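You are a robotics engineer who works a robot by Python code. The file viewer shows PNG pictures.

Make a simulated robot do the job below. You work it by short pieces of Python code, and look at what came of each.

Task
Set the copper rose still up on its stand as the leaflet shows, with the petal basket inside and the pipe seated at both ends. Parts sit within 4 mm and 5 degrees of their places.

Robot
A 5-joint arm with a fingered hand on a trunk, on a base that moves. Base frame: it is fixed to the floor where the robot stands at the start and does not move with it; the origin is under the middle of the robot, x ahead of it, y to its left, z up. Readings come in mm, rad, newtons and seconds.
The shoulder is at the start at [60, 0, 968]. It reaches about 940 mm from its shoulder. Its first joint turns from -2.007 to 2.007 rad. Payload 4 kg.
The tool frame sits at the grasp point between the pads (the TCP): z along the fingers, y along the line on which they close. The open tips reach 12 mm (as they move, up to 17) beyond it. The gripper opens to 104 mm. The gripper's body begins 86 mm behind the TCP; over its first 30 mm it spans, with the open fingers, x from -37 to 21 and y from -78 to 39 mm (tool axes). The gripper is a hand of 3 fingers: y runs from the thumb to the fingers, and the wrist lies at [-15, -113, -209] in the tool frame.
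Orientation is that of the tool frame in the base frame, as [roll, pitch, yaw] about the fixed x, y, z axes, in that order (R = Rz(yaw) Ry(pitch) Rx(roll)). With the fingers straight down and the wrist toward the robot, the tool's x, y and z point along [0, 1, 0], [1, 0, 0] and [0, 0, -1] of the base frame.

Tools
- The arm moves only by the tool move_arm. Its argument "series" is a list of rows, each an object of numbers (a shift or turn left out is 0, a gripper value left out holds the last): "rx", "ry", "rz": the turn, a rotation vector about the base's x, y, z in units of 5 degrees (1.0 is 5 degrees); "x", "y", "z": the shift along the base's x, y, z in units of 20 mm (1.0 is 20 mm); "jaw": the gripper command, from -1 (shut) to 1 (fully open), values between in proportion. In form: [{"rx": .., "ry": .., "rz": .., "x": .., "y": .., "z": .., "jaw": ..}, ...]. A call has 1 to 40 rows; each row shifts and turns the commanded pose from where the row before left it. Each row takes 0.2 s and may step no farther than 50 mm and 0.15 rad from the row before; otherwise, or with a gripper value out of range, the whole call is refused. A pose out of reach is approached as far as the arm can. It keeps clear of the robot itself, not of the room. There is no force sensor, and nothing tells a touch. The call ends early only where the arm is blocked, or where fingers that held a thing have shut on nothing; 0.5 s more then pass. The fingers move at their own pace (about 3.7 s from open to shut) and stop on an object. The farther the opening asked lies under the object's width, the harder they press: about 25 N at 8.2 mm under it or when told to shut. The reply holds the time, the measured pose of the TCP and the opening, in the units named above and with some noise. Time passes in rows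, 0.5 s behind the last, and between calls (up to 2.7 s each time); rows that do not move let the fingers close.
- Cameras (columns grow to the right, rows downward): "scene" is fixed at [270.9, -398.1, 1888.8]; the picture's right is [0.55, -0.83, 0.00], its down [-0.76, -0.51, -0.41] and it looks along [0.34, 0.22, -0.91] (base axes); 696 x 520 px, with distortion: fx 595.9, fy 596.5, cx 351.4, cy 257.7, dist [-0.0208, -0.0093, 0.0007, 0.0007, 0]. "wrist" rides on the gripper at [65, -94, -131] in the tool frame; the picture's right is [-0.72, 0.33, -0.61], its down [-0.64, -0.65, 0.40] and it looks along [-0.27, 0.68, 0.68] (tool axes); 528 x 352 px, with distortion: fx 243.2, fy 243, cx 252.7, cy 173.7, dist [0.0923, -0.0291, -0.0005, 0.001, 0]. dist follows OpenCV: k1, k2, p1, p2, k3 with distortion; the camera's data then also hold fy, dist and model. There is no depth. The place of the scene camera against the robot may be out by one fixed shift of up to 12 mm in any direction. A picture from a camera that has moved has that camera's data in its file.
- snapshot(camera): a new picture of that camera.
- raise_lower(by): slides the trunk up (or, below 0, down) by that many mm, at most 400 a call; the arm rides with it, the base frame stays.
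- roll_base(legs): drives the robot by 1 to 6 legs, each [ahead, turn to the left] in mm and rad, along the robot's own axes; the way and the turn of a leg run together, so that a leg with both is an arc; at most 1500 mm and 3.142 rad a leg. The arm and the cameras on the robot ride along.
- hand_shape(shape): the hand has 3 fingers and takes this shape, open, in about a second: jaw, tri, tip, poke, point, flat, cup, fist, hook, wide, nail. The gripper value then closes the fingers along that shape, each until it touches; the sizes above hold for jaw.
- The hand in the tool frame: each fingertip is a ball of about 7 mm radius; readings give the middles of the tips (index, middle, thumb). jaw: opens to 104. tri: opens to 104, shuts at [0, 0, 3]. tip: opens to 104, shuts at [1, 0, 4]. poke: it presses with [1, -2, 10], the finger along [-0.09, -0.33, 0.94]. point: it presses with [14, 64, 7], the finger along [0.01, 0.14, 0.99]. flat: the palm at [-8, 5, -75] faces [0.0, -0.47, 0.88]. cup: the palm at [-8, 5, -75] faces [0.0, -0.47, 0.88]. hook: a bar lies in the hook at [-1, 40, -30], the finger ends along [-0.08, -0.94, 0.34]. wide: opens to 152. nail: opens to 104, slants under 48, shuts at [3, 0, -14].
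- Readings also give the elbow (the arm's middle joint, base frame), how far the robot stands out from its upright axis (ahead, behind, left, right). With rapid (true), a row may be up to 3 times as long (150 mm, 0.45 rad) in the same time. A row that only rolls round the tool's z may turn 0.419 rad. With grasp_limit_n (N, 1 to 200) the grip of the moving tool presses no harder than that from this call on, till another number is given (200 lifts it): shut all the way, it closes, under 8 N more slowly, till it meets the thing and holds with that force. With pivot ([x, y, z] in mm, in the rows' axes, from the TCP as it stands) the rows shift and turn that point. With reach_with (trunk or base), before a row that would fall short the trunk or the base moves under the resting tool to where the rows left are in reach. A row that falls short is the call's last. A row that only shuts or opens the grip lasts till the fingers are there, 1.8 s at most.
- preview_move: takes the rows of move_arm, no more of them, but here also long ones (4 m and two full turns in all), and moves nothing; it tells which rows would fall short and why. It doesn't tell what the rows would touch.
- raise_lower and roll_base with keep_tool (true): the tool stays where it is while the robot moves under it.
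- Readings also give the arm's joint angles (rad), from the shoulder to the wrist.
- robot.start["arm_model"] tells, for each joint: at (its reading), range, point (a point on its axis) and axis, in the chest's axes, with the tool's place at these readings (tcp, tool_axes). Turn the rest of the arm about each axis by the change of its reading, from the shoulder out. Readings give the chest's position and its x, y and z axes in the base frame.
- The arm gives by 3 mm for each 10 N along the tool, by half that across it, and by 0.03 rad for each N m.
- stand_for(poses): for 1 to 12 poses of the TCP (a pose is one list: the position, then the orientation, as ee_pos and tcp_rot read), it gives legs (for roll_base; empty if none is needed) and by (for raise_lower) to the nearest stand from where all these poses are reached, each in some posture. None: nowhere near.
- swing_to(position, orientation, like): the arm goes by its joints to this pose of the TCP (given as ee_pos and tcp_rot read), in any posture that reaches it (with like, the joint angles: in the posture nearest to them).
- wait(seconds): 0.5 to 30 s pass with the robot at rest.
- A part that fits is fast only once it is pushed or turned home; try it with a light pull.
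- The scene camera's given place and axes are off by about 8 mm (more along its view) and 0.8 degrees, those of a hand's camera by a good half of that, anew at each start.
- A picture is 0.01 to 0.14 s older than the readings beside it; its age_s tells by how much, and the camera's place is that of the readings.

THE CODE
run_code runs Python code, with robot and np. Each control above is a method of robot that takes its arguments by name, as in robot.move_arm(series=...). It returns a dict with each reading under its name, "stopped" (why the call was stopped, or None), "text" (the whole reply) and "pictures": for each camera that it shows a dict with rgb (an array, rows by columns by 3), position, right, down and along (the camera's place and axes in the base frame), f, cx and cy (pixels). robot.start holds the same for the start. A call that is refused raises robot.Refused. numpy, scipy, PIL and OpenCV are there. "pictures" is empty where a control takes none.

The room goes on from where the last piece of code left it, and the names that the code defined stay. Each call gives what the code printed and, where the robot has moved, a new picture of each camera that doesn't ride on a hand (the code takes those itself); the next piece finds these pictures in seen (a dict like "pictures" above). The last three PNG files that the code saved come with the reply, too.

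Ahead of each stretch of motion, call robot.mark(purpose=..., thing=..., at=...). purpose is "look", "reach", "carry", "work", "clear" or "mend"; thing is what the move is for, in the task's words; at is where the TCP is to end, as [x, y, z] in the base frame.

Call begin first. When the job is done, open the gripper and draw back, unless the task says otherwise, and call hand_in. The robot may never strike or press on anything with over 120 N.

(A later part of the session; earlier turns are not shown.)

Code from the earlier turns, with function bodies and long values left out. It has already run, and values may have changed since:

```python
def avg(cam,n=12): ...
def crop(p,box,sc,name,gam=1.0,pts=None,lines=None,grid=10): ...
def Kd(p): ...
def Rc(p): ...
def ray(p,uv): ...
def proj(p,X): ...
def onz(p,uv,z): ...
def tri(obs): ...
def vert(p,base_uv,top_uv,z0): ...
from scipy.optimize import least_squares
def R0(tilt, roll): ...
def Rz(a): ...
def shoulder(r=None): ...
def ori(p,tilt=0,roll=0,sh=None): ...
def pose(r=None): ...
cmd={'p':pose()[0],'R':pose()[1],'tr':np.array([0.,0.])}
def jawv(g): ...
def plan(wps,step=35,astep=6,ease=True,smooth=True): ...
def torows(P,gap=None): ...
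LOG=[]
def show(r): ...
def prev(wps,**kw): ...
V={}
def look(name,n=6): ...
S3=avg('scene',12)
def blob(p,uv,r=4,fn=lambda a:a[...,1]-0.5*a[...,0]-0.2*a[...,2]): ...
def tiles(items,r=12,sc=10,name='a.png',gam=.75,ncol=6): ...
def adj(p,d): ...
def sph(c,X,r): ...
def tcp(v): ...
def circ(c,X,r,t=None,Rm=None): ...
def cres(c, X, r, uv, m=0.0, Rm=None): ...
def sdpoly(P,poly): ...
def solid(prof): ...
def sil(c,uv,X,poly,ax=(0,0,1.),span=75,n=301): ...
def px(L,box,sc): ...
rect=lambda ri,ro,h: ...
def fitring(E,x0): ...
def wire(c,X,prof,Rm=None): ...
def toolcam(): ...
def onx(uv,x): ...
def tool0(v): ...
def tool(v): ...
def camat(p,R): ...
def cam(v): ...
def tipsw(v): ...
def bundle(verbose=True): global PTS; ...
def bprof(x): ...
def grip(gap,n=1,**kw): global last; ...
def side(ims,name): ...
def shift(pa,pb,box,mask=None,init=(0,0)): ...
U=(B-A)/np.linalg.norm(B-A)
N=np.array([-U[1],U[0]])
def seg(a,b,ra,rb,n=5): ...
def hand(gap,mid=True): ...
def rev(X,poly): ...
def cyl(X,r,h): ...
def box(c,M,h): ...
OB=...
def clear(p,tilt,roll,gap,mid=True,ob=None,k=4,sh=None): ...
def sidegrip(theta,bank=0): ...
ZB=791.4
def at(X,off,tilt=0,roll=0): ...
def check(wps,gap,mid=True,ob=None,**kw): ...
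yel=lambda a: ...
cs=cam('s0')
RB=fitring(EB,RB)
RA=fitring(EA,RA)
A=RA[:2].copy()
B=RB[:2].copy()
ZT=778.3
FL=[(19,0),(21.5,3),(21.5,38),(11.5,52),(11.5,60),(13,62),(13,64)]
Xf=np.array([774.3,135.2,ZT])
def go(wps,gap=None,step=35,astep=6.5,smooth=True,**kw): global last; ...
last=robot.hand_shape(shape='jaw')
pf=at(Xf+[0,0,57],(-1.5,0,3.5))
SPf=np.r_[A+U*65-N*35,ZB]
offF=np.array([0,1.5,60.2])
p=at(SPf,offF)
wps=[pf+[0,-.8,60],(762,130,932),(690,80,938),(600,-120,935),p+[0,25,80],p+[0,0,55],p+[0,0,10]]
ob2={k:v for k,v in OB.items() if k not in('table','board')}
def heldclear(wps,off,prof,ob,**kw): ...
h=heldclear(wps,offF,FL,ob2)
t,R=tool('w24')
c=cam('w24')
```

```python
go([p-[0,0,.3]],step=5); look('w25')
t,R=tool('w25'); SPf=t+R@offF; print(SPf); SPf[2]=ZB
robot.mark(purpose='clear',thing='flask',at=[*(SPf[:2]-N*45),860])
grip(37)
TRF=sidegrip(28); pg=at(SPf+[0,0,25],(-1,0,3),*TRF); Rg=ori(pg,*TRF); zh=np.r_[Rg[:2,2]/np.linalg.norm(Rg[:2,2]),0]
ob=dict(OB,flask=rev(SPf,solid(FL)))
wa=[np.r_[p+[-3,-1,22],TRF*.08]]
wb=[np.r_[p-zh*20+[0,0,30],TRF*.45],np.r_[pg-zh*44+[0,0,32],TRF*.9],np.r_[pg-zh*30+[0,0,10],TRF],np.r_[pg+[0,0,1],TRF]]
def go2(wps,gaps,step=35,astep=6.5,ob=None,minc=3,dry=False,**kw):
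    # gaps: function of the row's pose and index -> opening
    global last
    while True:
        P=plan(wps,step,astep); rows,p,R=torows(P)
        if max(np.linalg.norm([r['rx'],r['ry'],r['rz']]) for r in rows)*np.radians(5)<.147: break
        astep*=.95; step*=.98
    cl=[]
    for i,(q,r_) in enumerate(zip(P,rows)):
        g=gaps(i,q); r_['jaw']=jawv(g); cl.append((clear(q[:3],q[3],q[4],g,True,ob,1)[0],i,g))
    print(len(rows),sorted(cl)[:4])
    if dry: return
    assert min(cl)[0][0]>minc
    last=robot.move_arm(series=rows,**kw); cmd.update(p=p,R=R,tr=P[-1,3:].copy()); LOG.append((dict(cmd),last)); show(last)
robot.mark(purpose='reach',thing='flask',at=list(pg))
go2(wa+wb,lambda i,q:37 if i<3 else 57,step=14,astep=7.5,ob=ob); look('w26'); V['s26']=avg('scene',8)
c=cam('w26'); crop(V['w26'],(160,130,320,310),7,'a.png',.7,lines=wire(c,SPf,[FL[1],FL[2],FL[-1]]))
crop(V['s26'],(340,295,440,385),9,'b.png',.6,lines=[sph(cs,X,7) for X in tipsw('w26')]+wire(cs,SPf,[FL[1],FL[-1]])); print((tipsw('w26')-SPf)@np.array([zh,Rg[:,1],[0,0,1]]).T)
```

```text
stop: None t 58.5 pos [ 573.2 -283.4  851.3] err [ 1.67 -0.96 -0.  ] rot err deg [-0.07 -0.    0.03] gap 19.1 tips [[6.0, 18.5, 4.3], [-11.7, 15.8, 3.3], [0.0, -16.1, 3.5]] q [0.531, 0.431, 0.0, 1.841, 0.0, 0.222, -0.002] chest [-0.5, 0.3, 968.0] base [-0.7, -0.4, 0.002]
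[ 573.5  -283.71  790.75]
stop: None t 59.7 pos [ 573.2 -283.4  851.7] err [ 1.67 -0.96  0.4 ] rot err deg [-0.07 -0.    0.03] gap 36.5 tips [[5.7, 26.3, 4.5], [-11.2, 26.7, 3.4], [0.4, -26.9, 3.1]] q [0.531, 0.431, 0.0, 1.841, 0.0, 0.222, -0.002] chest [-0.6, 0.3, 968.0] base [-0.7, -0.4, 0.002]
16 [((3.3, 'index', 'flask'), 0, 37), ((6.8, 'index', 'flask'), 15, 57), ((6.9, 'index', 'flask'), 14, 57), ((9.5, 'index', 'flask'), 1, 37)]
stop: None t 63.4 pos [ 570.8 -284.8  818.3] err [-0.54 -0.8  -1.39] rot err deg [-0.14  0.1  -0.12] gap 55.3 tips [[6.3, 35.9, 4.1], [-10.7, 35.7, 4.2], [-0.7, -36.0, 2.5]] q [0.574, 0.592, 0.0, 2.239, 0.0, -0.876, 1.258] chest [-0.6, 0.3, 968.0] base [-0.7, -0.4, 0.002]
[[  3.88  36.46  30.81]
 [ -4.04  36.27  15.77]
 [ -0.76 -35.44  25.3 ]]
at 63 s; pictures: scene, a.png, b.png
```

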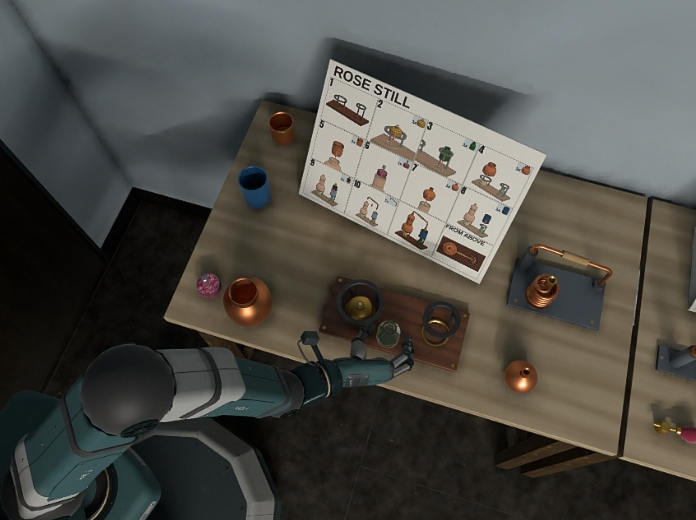

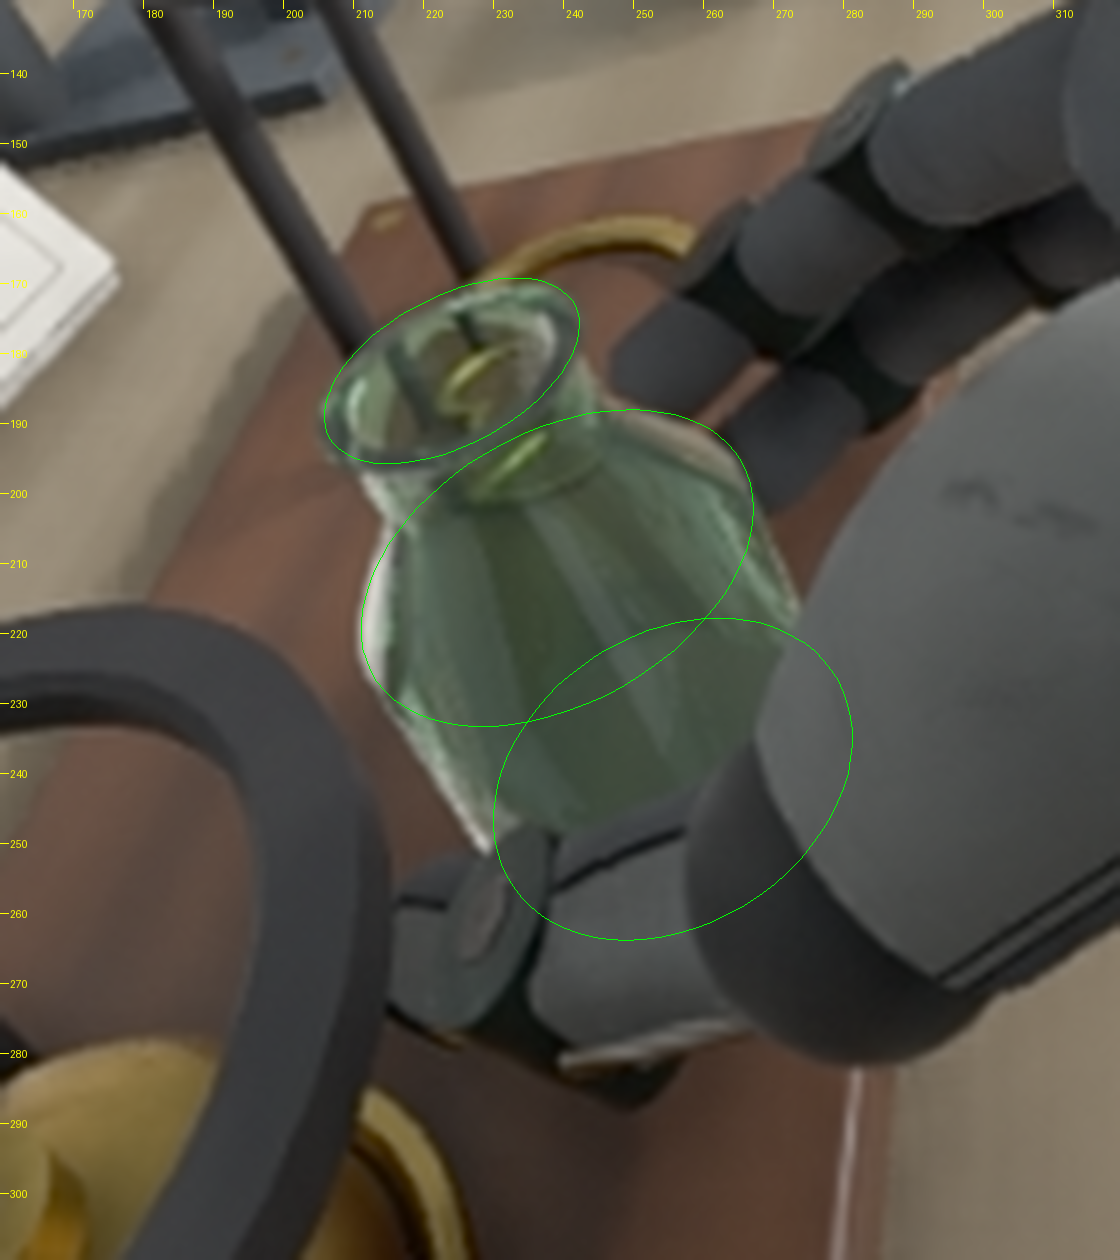

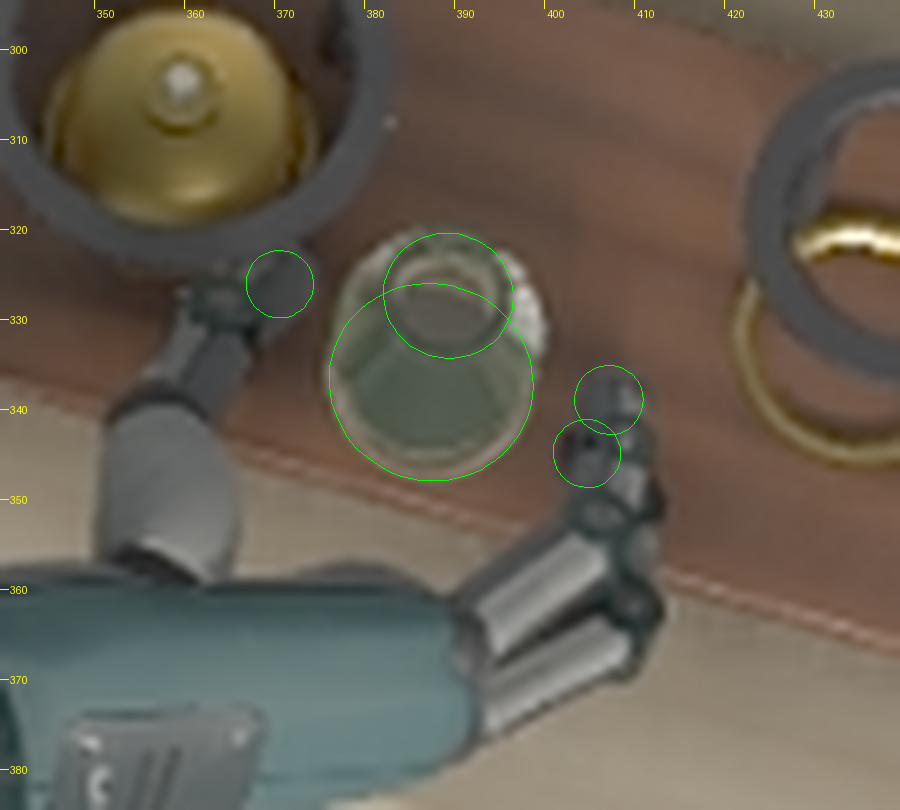

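```python
grip(0,grasp_limit_n=10); look('w27')
t,R=tool('w27'); offF=(SPf-t)@R; print(offF)
pB=at(np.r_[B,ZB],offF,*TRF)
robot.mark(purpose='carry',thing='flask',at=list(pB))
wps=[at(SPf+np.r_[U*5,9],offF,*TRF),at(np.r_[B-U*25-N*24,ZB+10],offF,*TRF),pB+[0,0,9]]
check(wps,40); h=heldclear(wps,offF,FL,ob2); print(h); assert h[0][0][0]>3
go(wps,step=14); look('w28'); V['s28']=avg('scene',8)
t,R=tool('w28'); X=t+R@offF; print(X-np.r_[B,ZB]); X0=np.r_[B,X[2]]
c=cam('w28'); crop(V['w28'],(160,130,320,310),7,'a.png',.7,lines=wire(c,X,[FL[1],FL[2],FL[-1]])+[circ(c,RB[:3],33.4)])
crop(V['s28'],(400,290,480,370),11,'b.png',.6,lines=wire(cs,X0,[FL[1],FL[-1]]))
```

```text
stop: None t 64.8 pos [ 570.7 -284.8  818.2] err [-0.64 -0.8  -1.49] rot err deg [-0.14  0.1  -0.12] gap 37.9 tips [[6.3, 24.5, 3.8], [-11.1, 24.6, 4.5], [-0.1, -26.2, 2.7]] q [0.574, 0.592, 0.0, 2.241, 0.0, -0.878, 1.258] chest [-0.5, 0.3, 968.0] base [-0.7, -0.4, 0.002]
[-22.63  -0.59  15.15]
(6.3, 'thumb', 'ringA') [572.0, -286.0, 823.0, 31.0, 72.0]
(8.9, 'thumb', 'leg2') [627.0, -356.0, 827.0, 31.0, 72.0]
(13.3, 'middle', 'goldB') [617.0, -352.0, 828.0, 31.0, 72.0]
(18.6, 'middle', 'board') [581.0, -313.0, 828.0, 31.0, 72.0]
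[((4.6, [625.0, -355.0, 828.0]), 'goldB'), ((5.0, [627.0, -356.0, 827.0]), 'leg2'), ((6.1, [627.0, -356.0, 827.0]), 'leg3'), ((6.8, [595.0, -336.0, 828.0]), 'ringB')]
stop: None t 66.9 pos [ 627.6 -355.5  826.4] err [ 0.39  0.76 -1.1 ] rot err deg [ 0.14  0.19 -0.09] gap 37.1 tips [[6.3, 24.5, 3.8], [-11.1, 24.6, 4.5], [0.2, -26.3, 3.1]] q [0.616, 0.695, 0.0, 1.944, 0.0, -0.681, 1.264] chest [-0.6, 0.2, 968.0] base [-0.7, -0.4, 0.002]
[0.31 0.61 8.27]
at 67 s; pictures: scene, a.png, b.png
```

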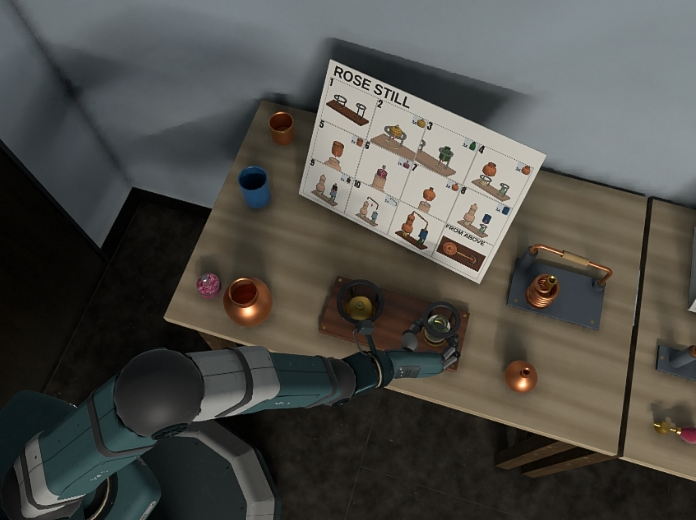

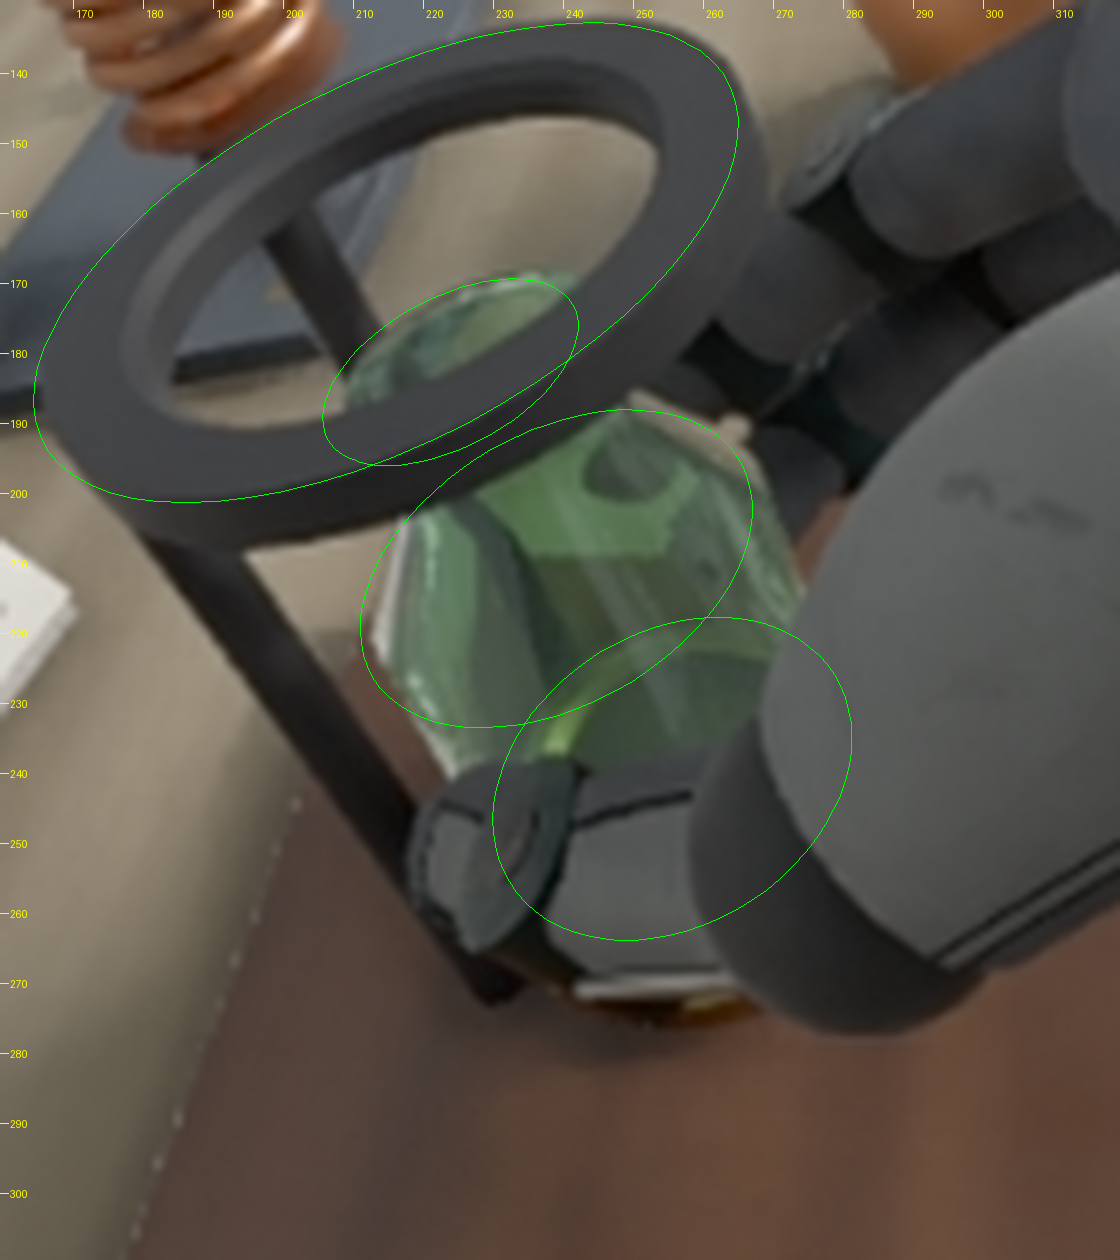

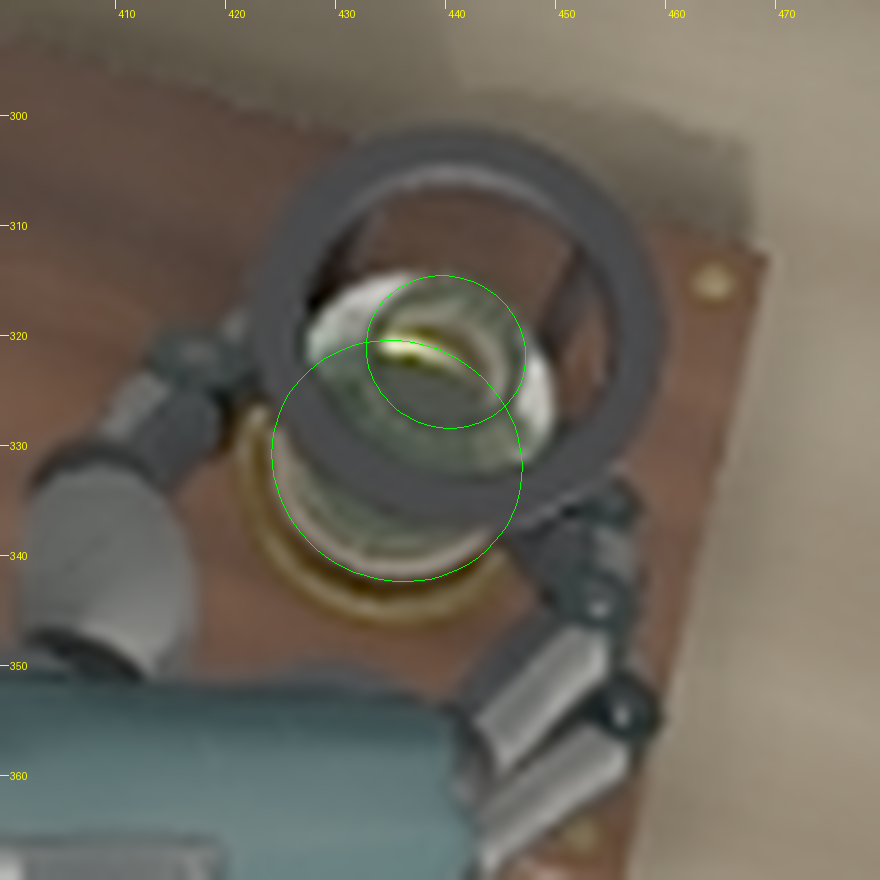

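```python
go([pB+[-.3,0,.3]],step=5)
robot.mark(purpose='clear',thing='flask',at=[570,-352,860])
grip(56); V['s29']=avg('scene',10)
print('pot moved since?',shift(S3,V['s29'],(218,272,276,330)))
side([crop(V['s29'],(400,290,480,370),8,None,.6,lines=wire(cs,np.r_[B,ZB],[FL[1],FL[-1]])),crop(V['s29'],(190,260,280,335),10,None,.6)],'a.png')
crop(V['w2'],(0,55,160,205),8,'b.png',.8); crop(V['w3'],(120,200,320,345),7,'c.png',.7)
```

```text
stop: None t 67.8 pos [ 629.3 -355.9  815.9] err [ 2.39  0.36 -2.9 ] rot err deg [0.18 0.02 0.03] gap 36.9 tips [[5.9, 23.9, 4.2], [-11.1, 24.6, 4.5], [0.2, -26.3, 3.1]] q [0.616, 0.717, 0.0, 1.941, 0.0, -0.702, 1.264] chest [-0.6, 0.3, 968.0] base [-0.7, -0.4, 0.002]
stop: None t 69.0 pos [ 629.2 -355.9  815.9] err [ 2.29  0.36 -2.9 ] rot err deg [0.26 0.03 0.01] gap 54.7 tips [[4.9, 34.8, 4.4], [-10.5, 34.6, 3.8], [-0.9, -36.5, 3.1]] q [0.616, 0.717, 0.0, 1.941, 0.0, -0.702, 1.264] chest [-0.6, 0.3, 968.0] base [-0.7, -0.4, 0.002]
pot moved since? (array([-0.02, -0.01,  1.  ,  0.61]), np.float64(3.7835895129932187))
at 69 s; pictures: scene, a.png, b.png, c.png
```

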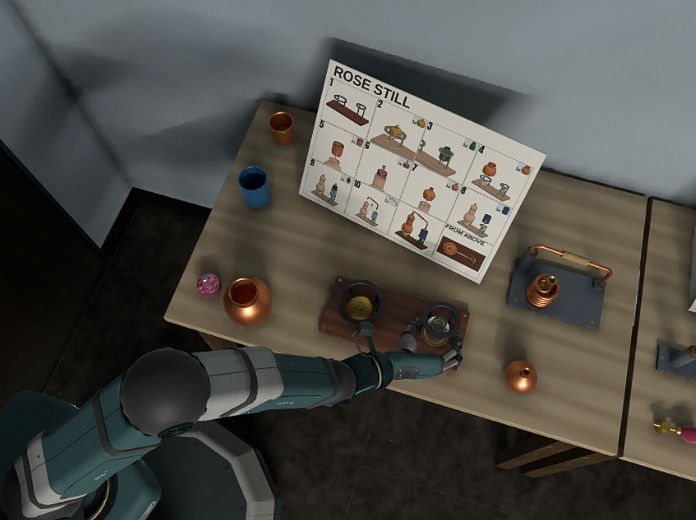

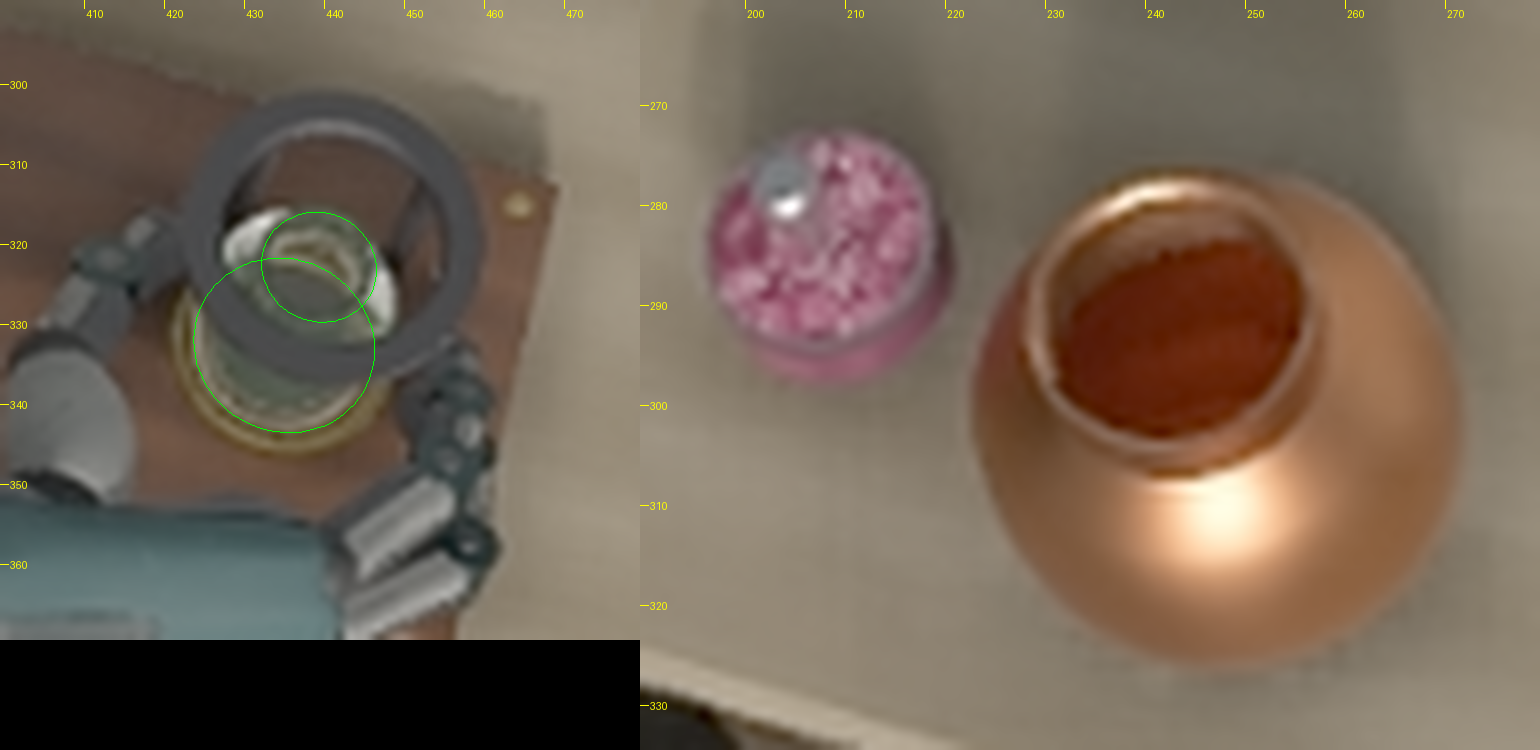

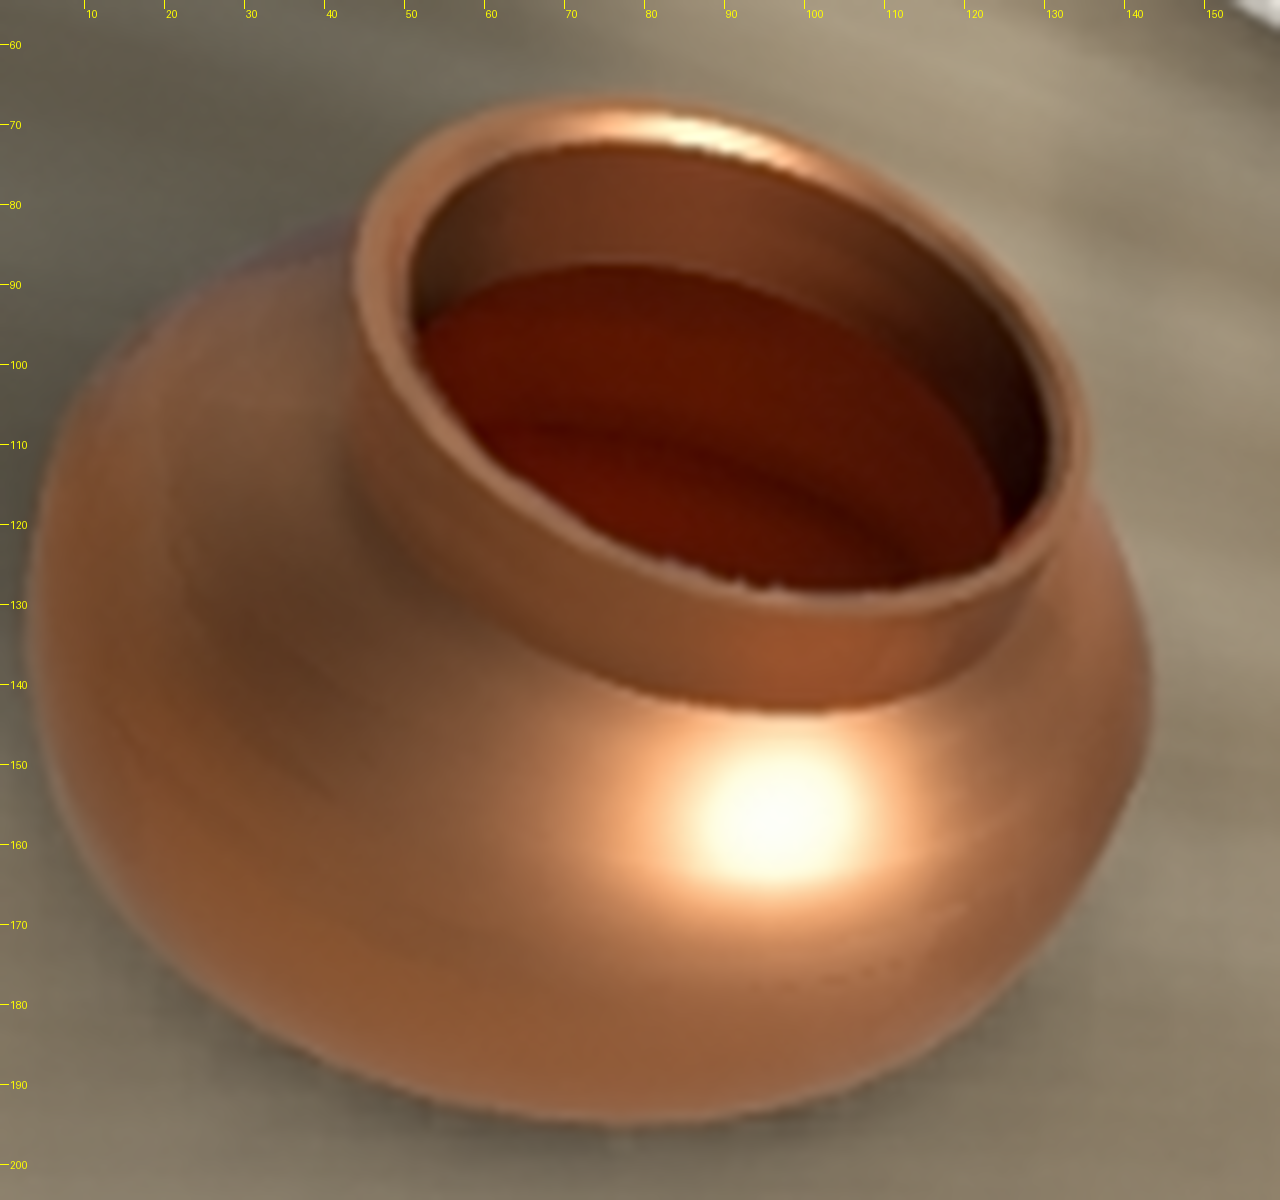

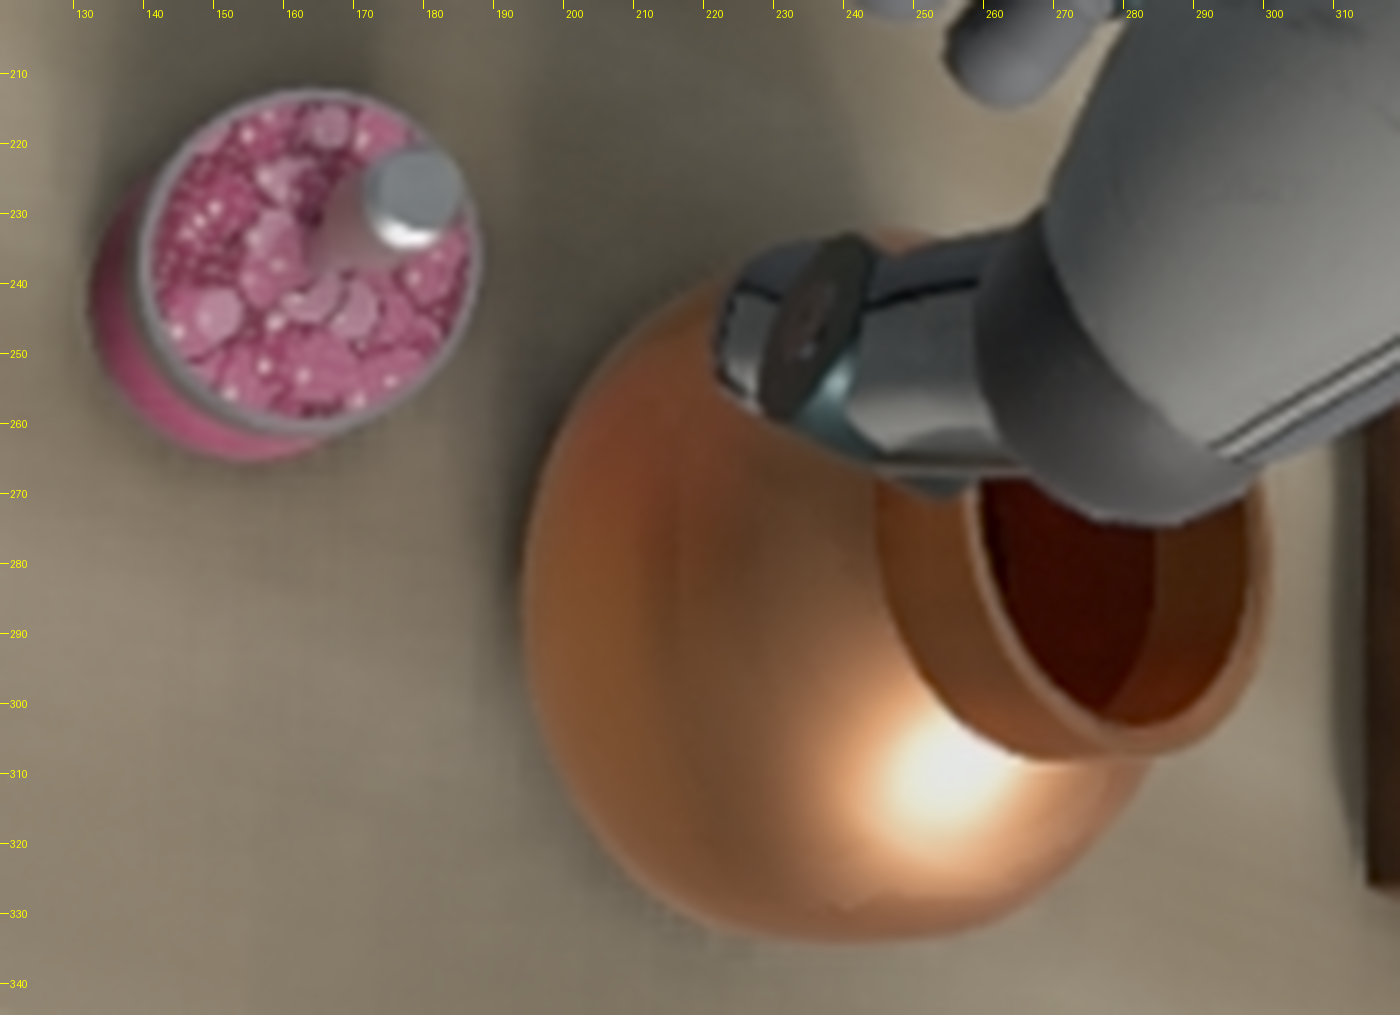

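```python
def fitc(E,x0,fix={},verbose=True,name=''):
    x0=np.array(x0,float); free=[i for i in range(4) if i not in fix]
    for i in fix: x0[i]=fix[i]
    def full(y): x=x0.copy(); x[free]=y; return x
    def f(y):
        x=full(y); return np.concatenate([cres(cam(v),x[:3],x[3],E[v]) for v in E])
    J=lambda y:np.array([(f(y+.05*e)-f(y-.05*e))/.1 for e in np.eye(len(y))]).T
    s=least_squares(f,x0[free],jac=J,loss='soft_l1',f_scale=.5); x=full(s.x)
    if verbose: print(name,x,'rms px %.2f'%np.sqrt(np.mean(s.fun**2)))
    return x
i1=fitc({'w2':px([(620,141),(500,165),(430,225),(410,300),(445,390),(540,490),(650,556),(800,592),(950,580),(1030,520),(1050,430),(1010,325),(900,228),(760,162)],(0,55),8),
 's0':px([(930,335),(840,372),(800,450),(830,528),(915,562),(1010,520),(1055,435),(1020,365)],(185,220),10)},[560,-45,865,23],name='pot old inner')
nb=fitc({'w2':px([(800,714),(650,695),(520,643),(420,565),(930,690),(1010,625)],(0,55),8)},[0,0,852,26],{0:i1[0],1:i1[1]},name='neck base')
o1=fitc({'w2':px([(620,95),(470,122),(380,190),(353,280),(800,133),(950,225),(1060,345),(1092,440)],(0,55),8)},[0,0,865,26],{0:i1[0],1:i1[1]},name='outer')
i2=fitc({'w3':px([(980,490),(990,570),(1025,650),(1080,708),(1140,727),(1205,695),(1240,630),(1247,540)],(120,200),7),
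 's0':px(np.array([(1170,202),(1090,237),(1050,320),(1080,402),(1165,437),(1260,398),(1306,310),(1270,235)])-[640,0],(190,260),10)},[481,-27,865,23],name='pot new inner')
EP=px([(300,230),(200,283),(100,370),(45,480),(25,620),(55,780),(150,935),(300,1050),(470,1110),(630,1126),(850,1085),(1000,990),(1110,840),(1153,700),(1130,575),(1100,505)],(0,55),8)
Xp0=np.r_[i1[:2],ZT]
for z in range(0,80,6):
    P=onz(cam('w2'),EP,ZT+z); print(z,np.linalg.norm(P[:,:2]-i1[:2],axis=1).min().round(1),end='; ')
print()
kb=fitc({'w3':px([(315,88),(220,118),(160,190),(140,270),(170,365),(250,422),(330,432),(420,385),(475,305),(478,220),(400,112)],(120,200),7),'s0':px(np.array([(830,128),(900,160),(935,235),(900,320),(820,352),(740,320),(703,245)])-[640,0],(190,260),10)},[471,66,808,22],name='basket rim')
fitc({'w3':px([(420,149),(385,163),(376,190),(395,222),(430,228),(460,205),(455,165)],(120,200),7)},[471,66,837,6],{2:837},name='knob')
BAS=[(20,0),(21.5,2),(22,kb[2]-ZT),(6,kb[2]-ZT+2),(6,58.7)]
crop(V['w3'],(120,200,200,275),12,'c.png',.7,lines=wire(cam('w3'),np.r_[PTS['knob'][:2],ZT],BAS))
```

```text
pot old inner [561.01 -45.19 866.34  23.37] rms px 0.25
neck base [561.01 -45.19 848.81  25.97] rms px 0.29
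outer [561.01 -45.19 867.48  26.77] rms px 0.43
pot new inner [483.15 -24.49 866.39  23.04] rms px 0.14
0 40.0; 6 42.2; 12 44.2; 18 45.1; 24 45.7; 30 46.1; 36 45.3; 42 44.9; 48 44.4; 54 41.9; 60 38.8; 66 35.5; 72 32.7; 78 30.4; 
basket rim [471.34  66.24 804.45  22.59] rms px 0.29
knob [471.01  66.73 837.     5.22] rms px 0.25
at 69 s; pictures: c.png
```

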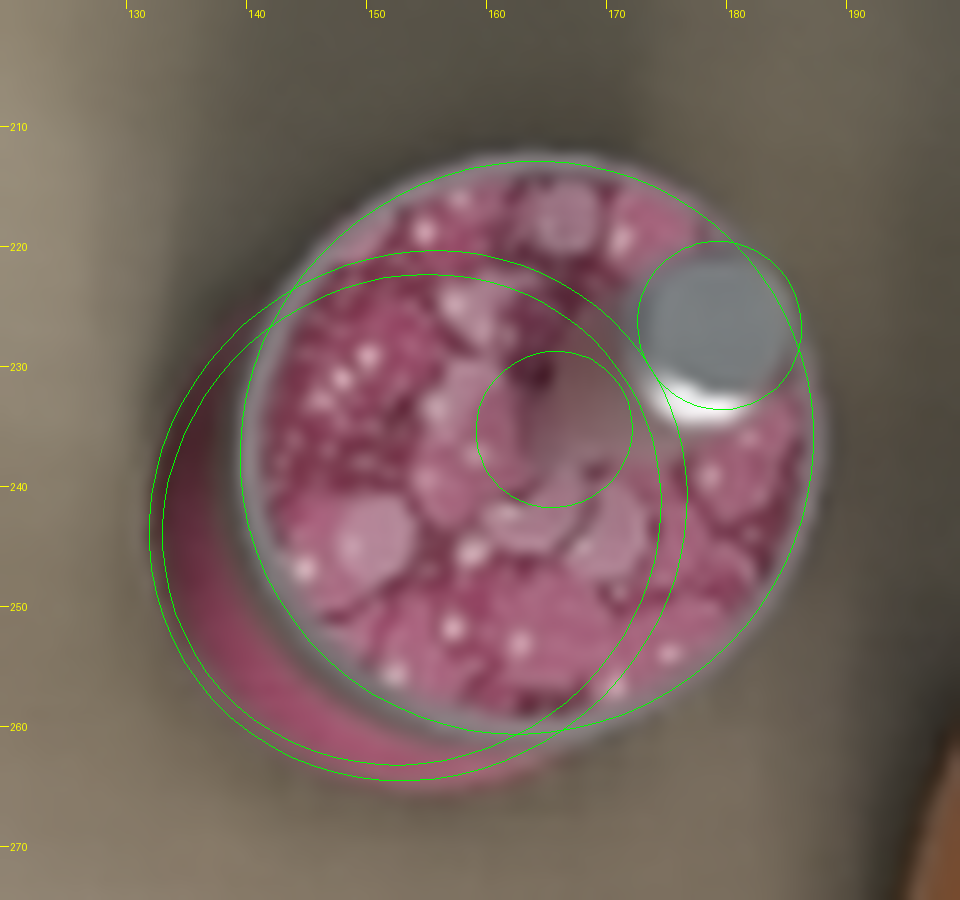

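```python
POT=[(33,0),(35,6),(42,10),(45,20),(45.5,32),(44,48),(38,60),(26,70.5),(26.3,88.2)]; Xp=np.r_[i2[:2],ZT]
OB['flask']=rev(np.r_[B,ZB],solid(FL)); OB['pot']=rev(Xp,solid(POT))
p=cmd['p']; zt=cmd['R'][:,2]; pp=at(Xp+[0,0,79.5],(-1,0,3.6))
wps=[np.r_[p-zt*42,TRF],np.r_[p-zt*70+[0,5,25],TRF*.92],np.r_[520,-260,915,TRF*.6],np.r_[490,-90,918,TRF*.08],np.r_[pp+[0,0,32],0,0]]
robot.mark(purpose='reach',thing='pot',at=list(pp))
go2(wps,lambda i,q:56 if i<4 else 66,step=30,astep=7); look('w30'); V['s30']=avg('scene',8)
c=cam('w30'); crop(V['w30'],(40,130,320,352),5,'a.png',.7,lines=wire(c,Xp,POT[3:]+[(23.2,88.1)]))
crop(V['s30'],(320,270,480,370),8,'b.png',.6,lines=wire(cs,np.r_[B,ZB],[FL[1],FL[-1]]))
```

```text
19 [((8.7, 'thumb', 'flask'), 0, 56), ((20.1, 'index', 'pot'), 18, 66), ((20.1, 'index', 'ringB'), 2, 56), ((22.3, 'thumb', 'flask'), 1, 56)]
stop: None t 73.4 pos [482.7 -22.6 892.9] err [-0.54  0.89 -0.5 ] rot err deg [-0.02 -0.2   0.02] gap 64.6 tips [[6.3, 40.4, 4.0], [-11.4, 39.9, 4.2], [0.3, -40.9, 3.2]] q [0.091, -0.056, 0.0, 2.353, 0.0, 0.195, 0.0] chest [-0.5, 0.4, 968.0] base [-0.7, -0.4, 0.002]
at 73 s; pictures: scene, a.png, b.png
```

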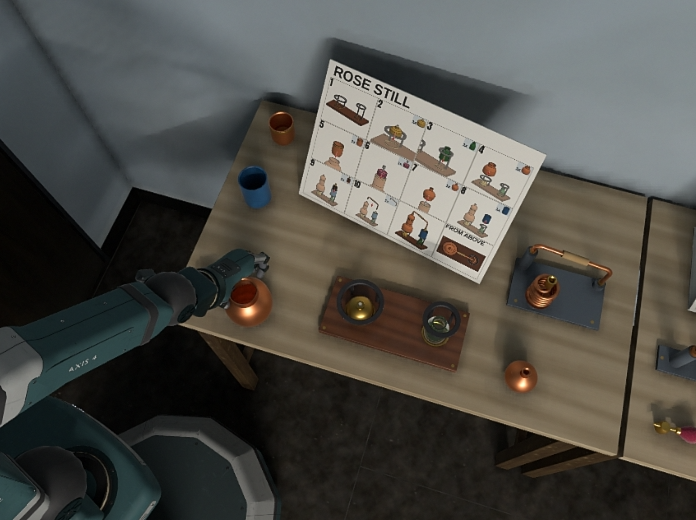

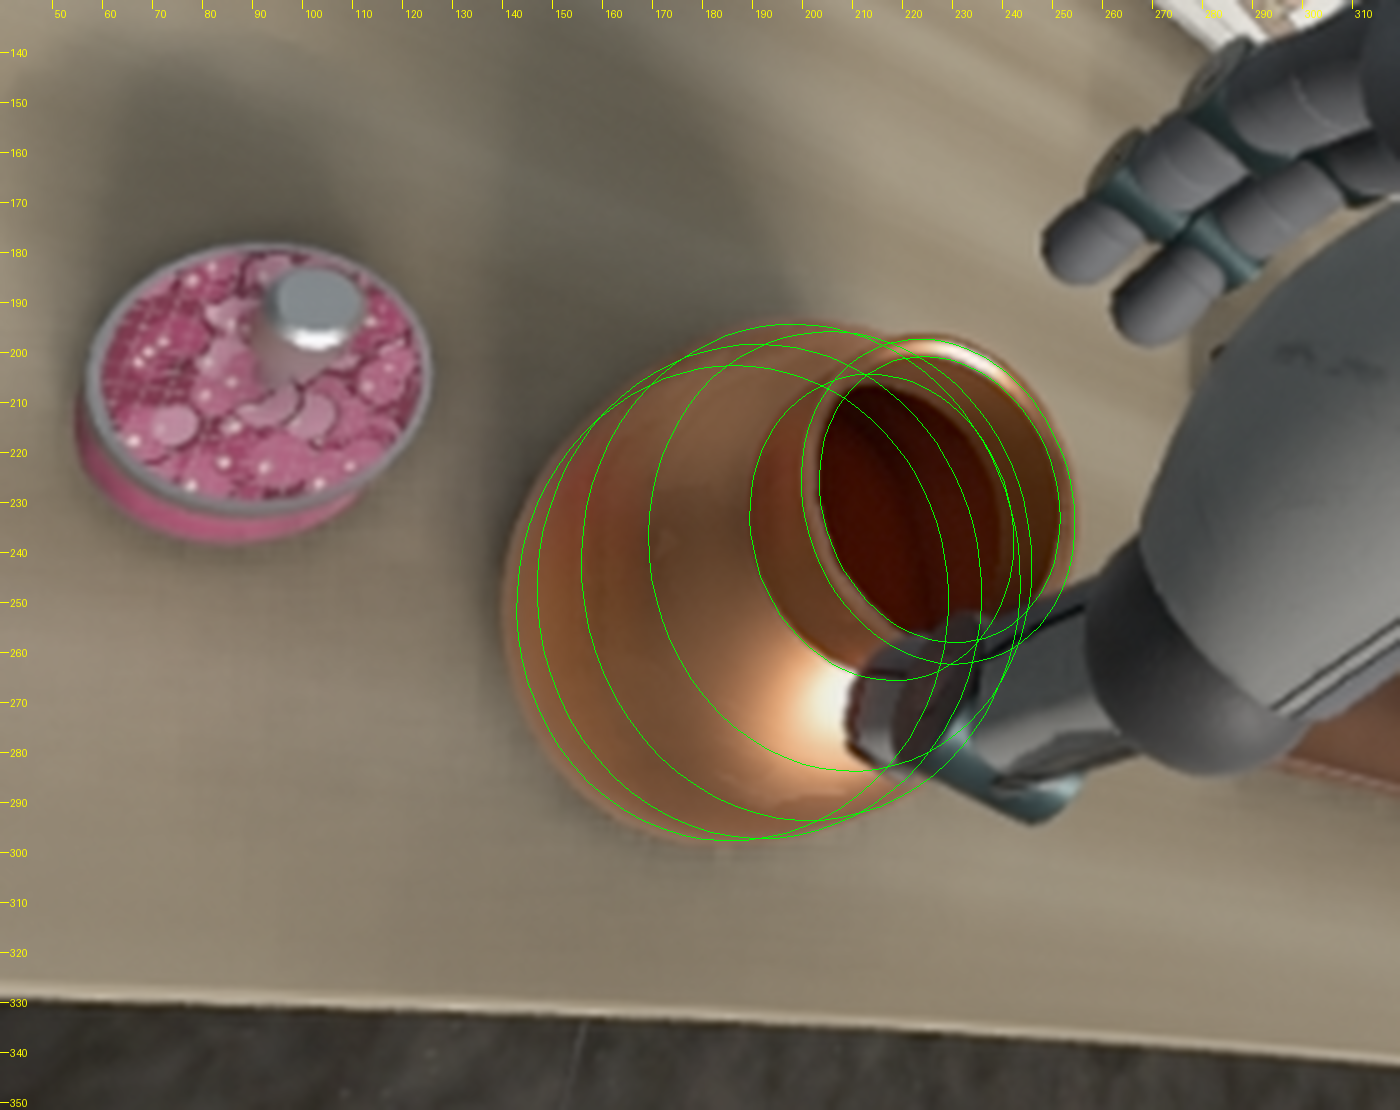

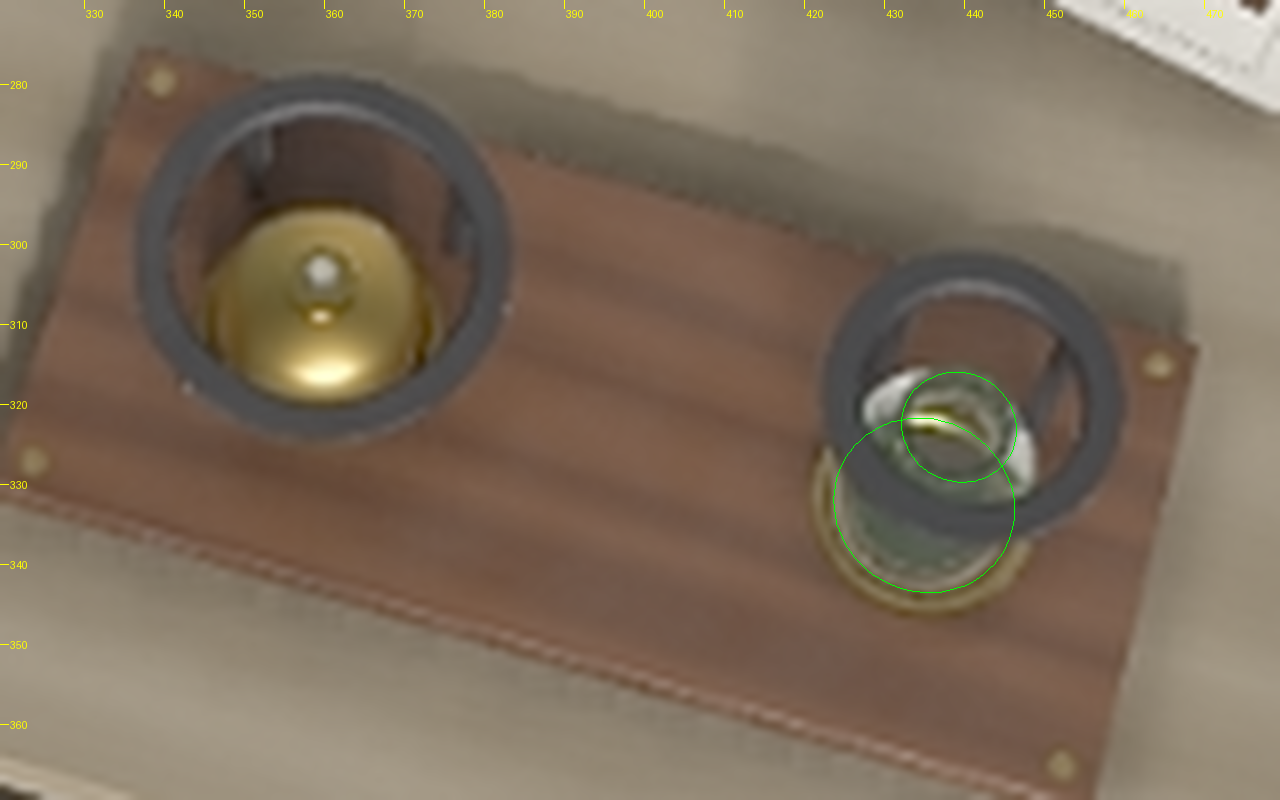

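```python
go([pp+[0,0,.3]],step=14)
grip(0,grasp_limit_n=20); look('w31')
t,R=tool('w31'); offP=(Xp-t)@R; print(offP)
robot.mark(purpose='carry',thing='pot',at=[*A,927])
go([pp+[0,0,10]],step=10); look('w32'); V['s32']=avg('scene',8)
side([crop(V[v],(140,160,310,310),5,None,.7,lines=wire(camat(t,R),Xp,[POT[3],(23.2,88.1)])) for v in('w31','w32')],'a.png')
t,R=tool('w32'); crop(V['s32'],(210,260,285,335),10,'b.png',.7,lines=wire(cs,t+R@offP,[POT[3],(23.2,88.1)]))
```

```text
stop: None t 74.6 pos [483.6 -22.3 860.1] err [ 0.36  1.19 -1.6 ] rot err deg [-0.02 -0.2   0.02] gap 64.6 tips [[6.3, 40.4, 4.0], [-11.4, 39.9, 4.2], [0.3, -40.9, 3.2]] q [0.089, 0.016, 0.0, 2.389, 0.0, 0.087, 0.002] chest [-0.6, 0.4, 968.0] base [-0.7, -0.4, 0.002]
stop: None t 76.2 pos [483.5 -22.3 859.9] err [ 0.26  1.19 -1.8 ] rot err deg [ 0.1  -0.22  0.02] gap 44.0 tips [[5.4, 29.1, 4.0], [-12.2, 29.4, 4.4], [-0.3, -31.0, 3.0]] q [0.089, 0.014, 0.0, 2.389, 0.0, 0.087, 0.002] chest [-0.6, 0.3, 968.0] base [-0.7, -0.4, 0.002]
[-2.06  0.37 82.08]
stop: None t 77.0 pos [481.5 -22.5 869.7] err [-1.74  0.99 -1.7 ] rot err deg [-0.02 -0.2   0.02] gap 43.3 tips [[7.3, 29.2, 4.3], [-12.2, 29.4, 4.4], [-0.3, -31.0, 3.0]] q [0.089, -0.01, 0.0, 2.381, 0.0, 0.122, 0.002] chest [-0.6, 0.4, 968.0] base [-0.7, -0.4, 0.002]
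at 77 s; pictures: scene, a.png, b.png
```

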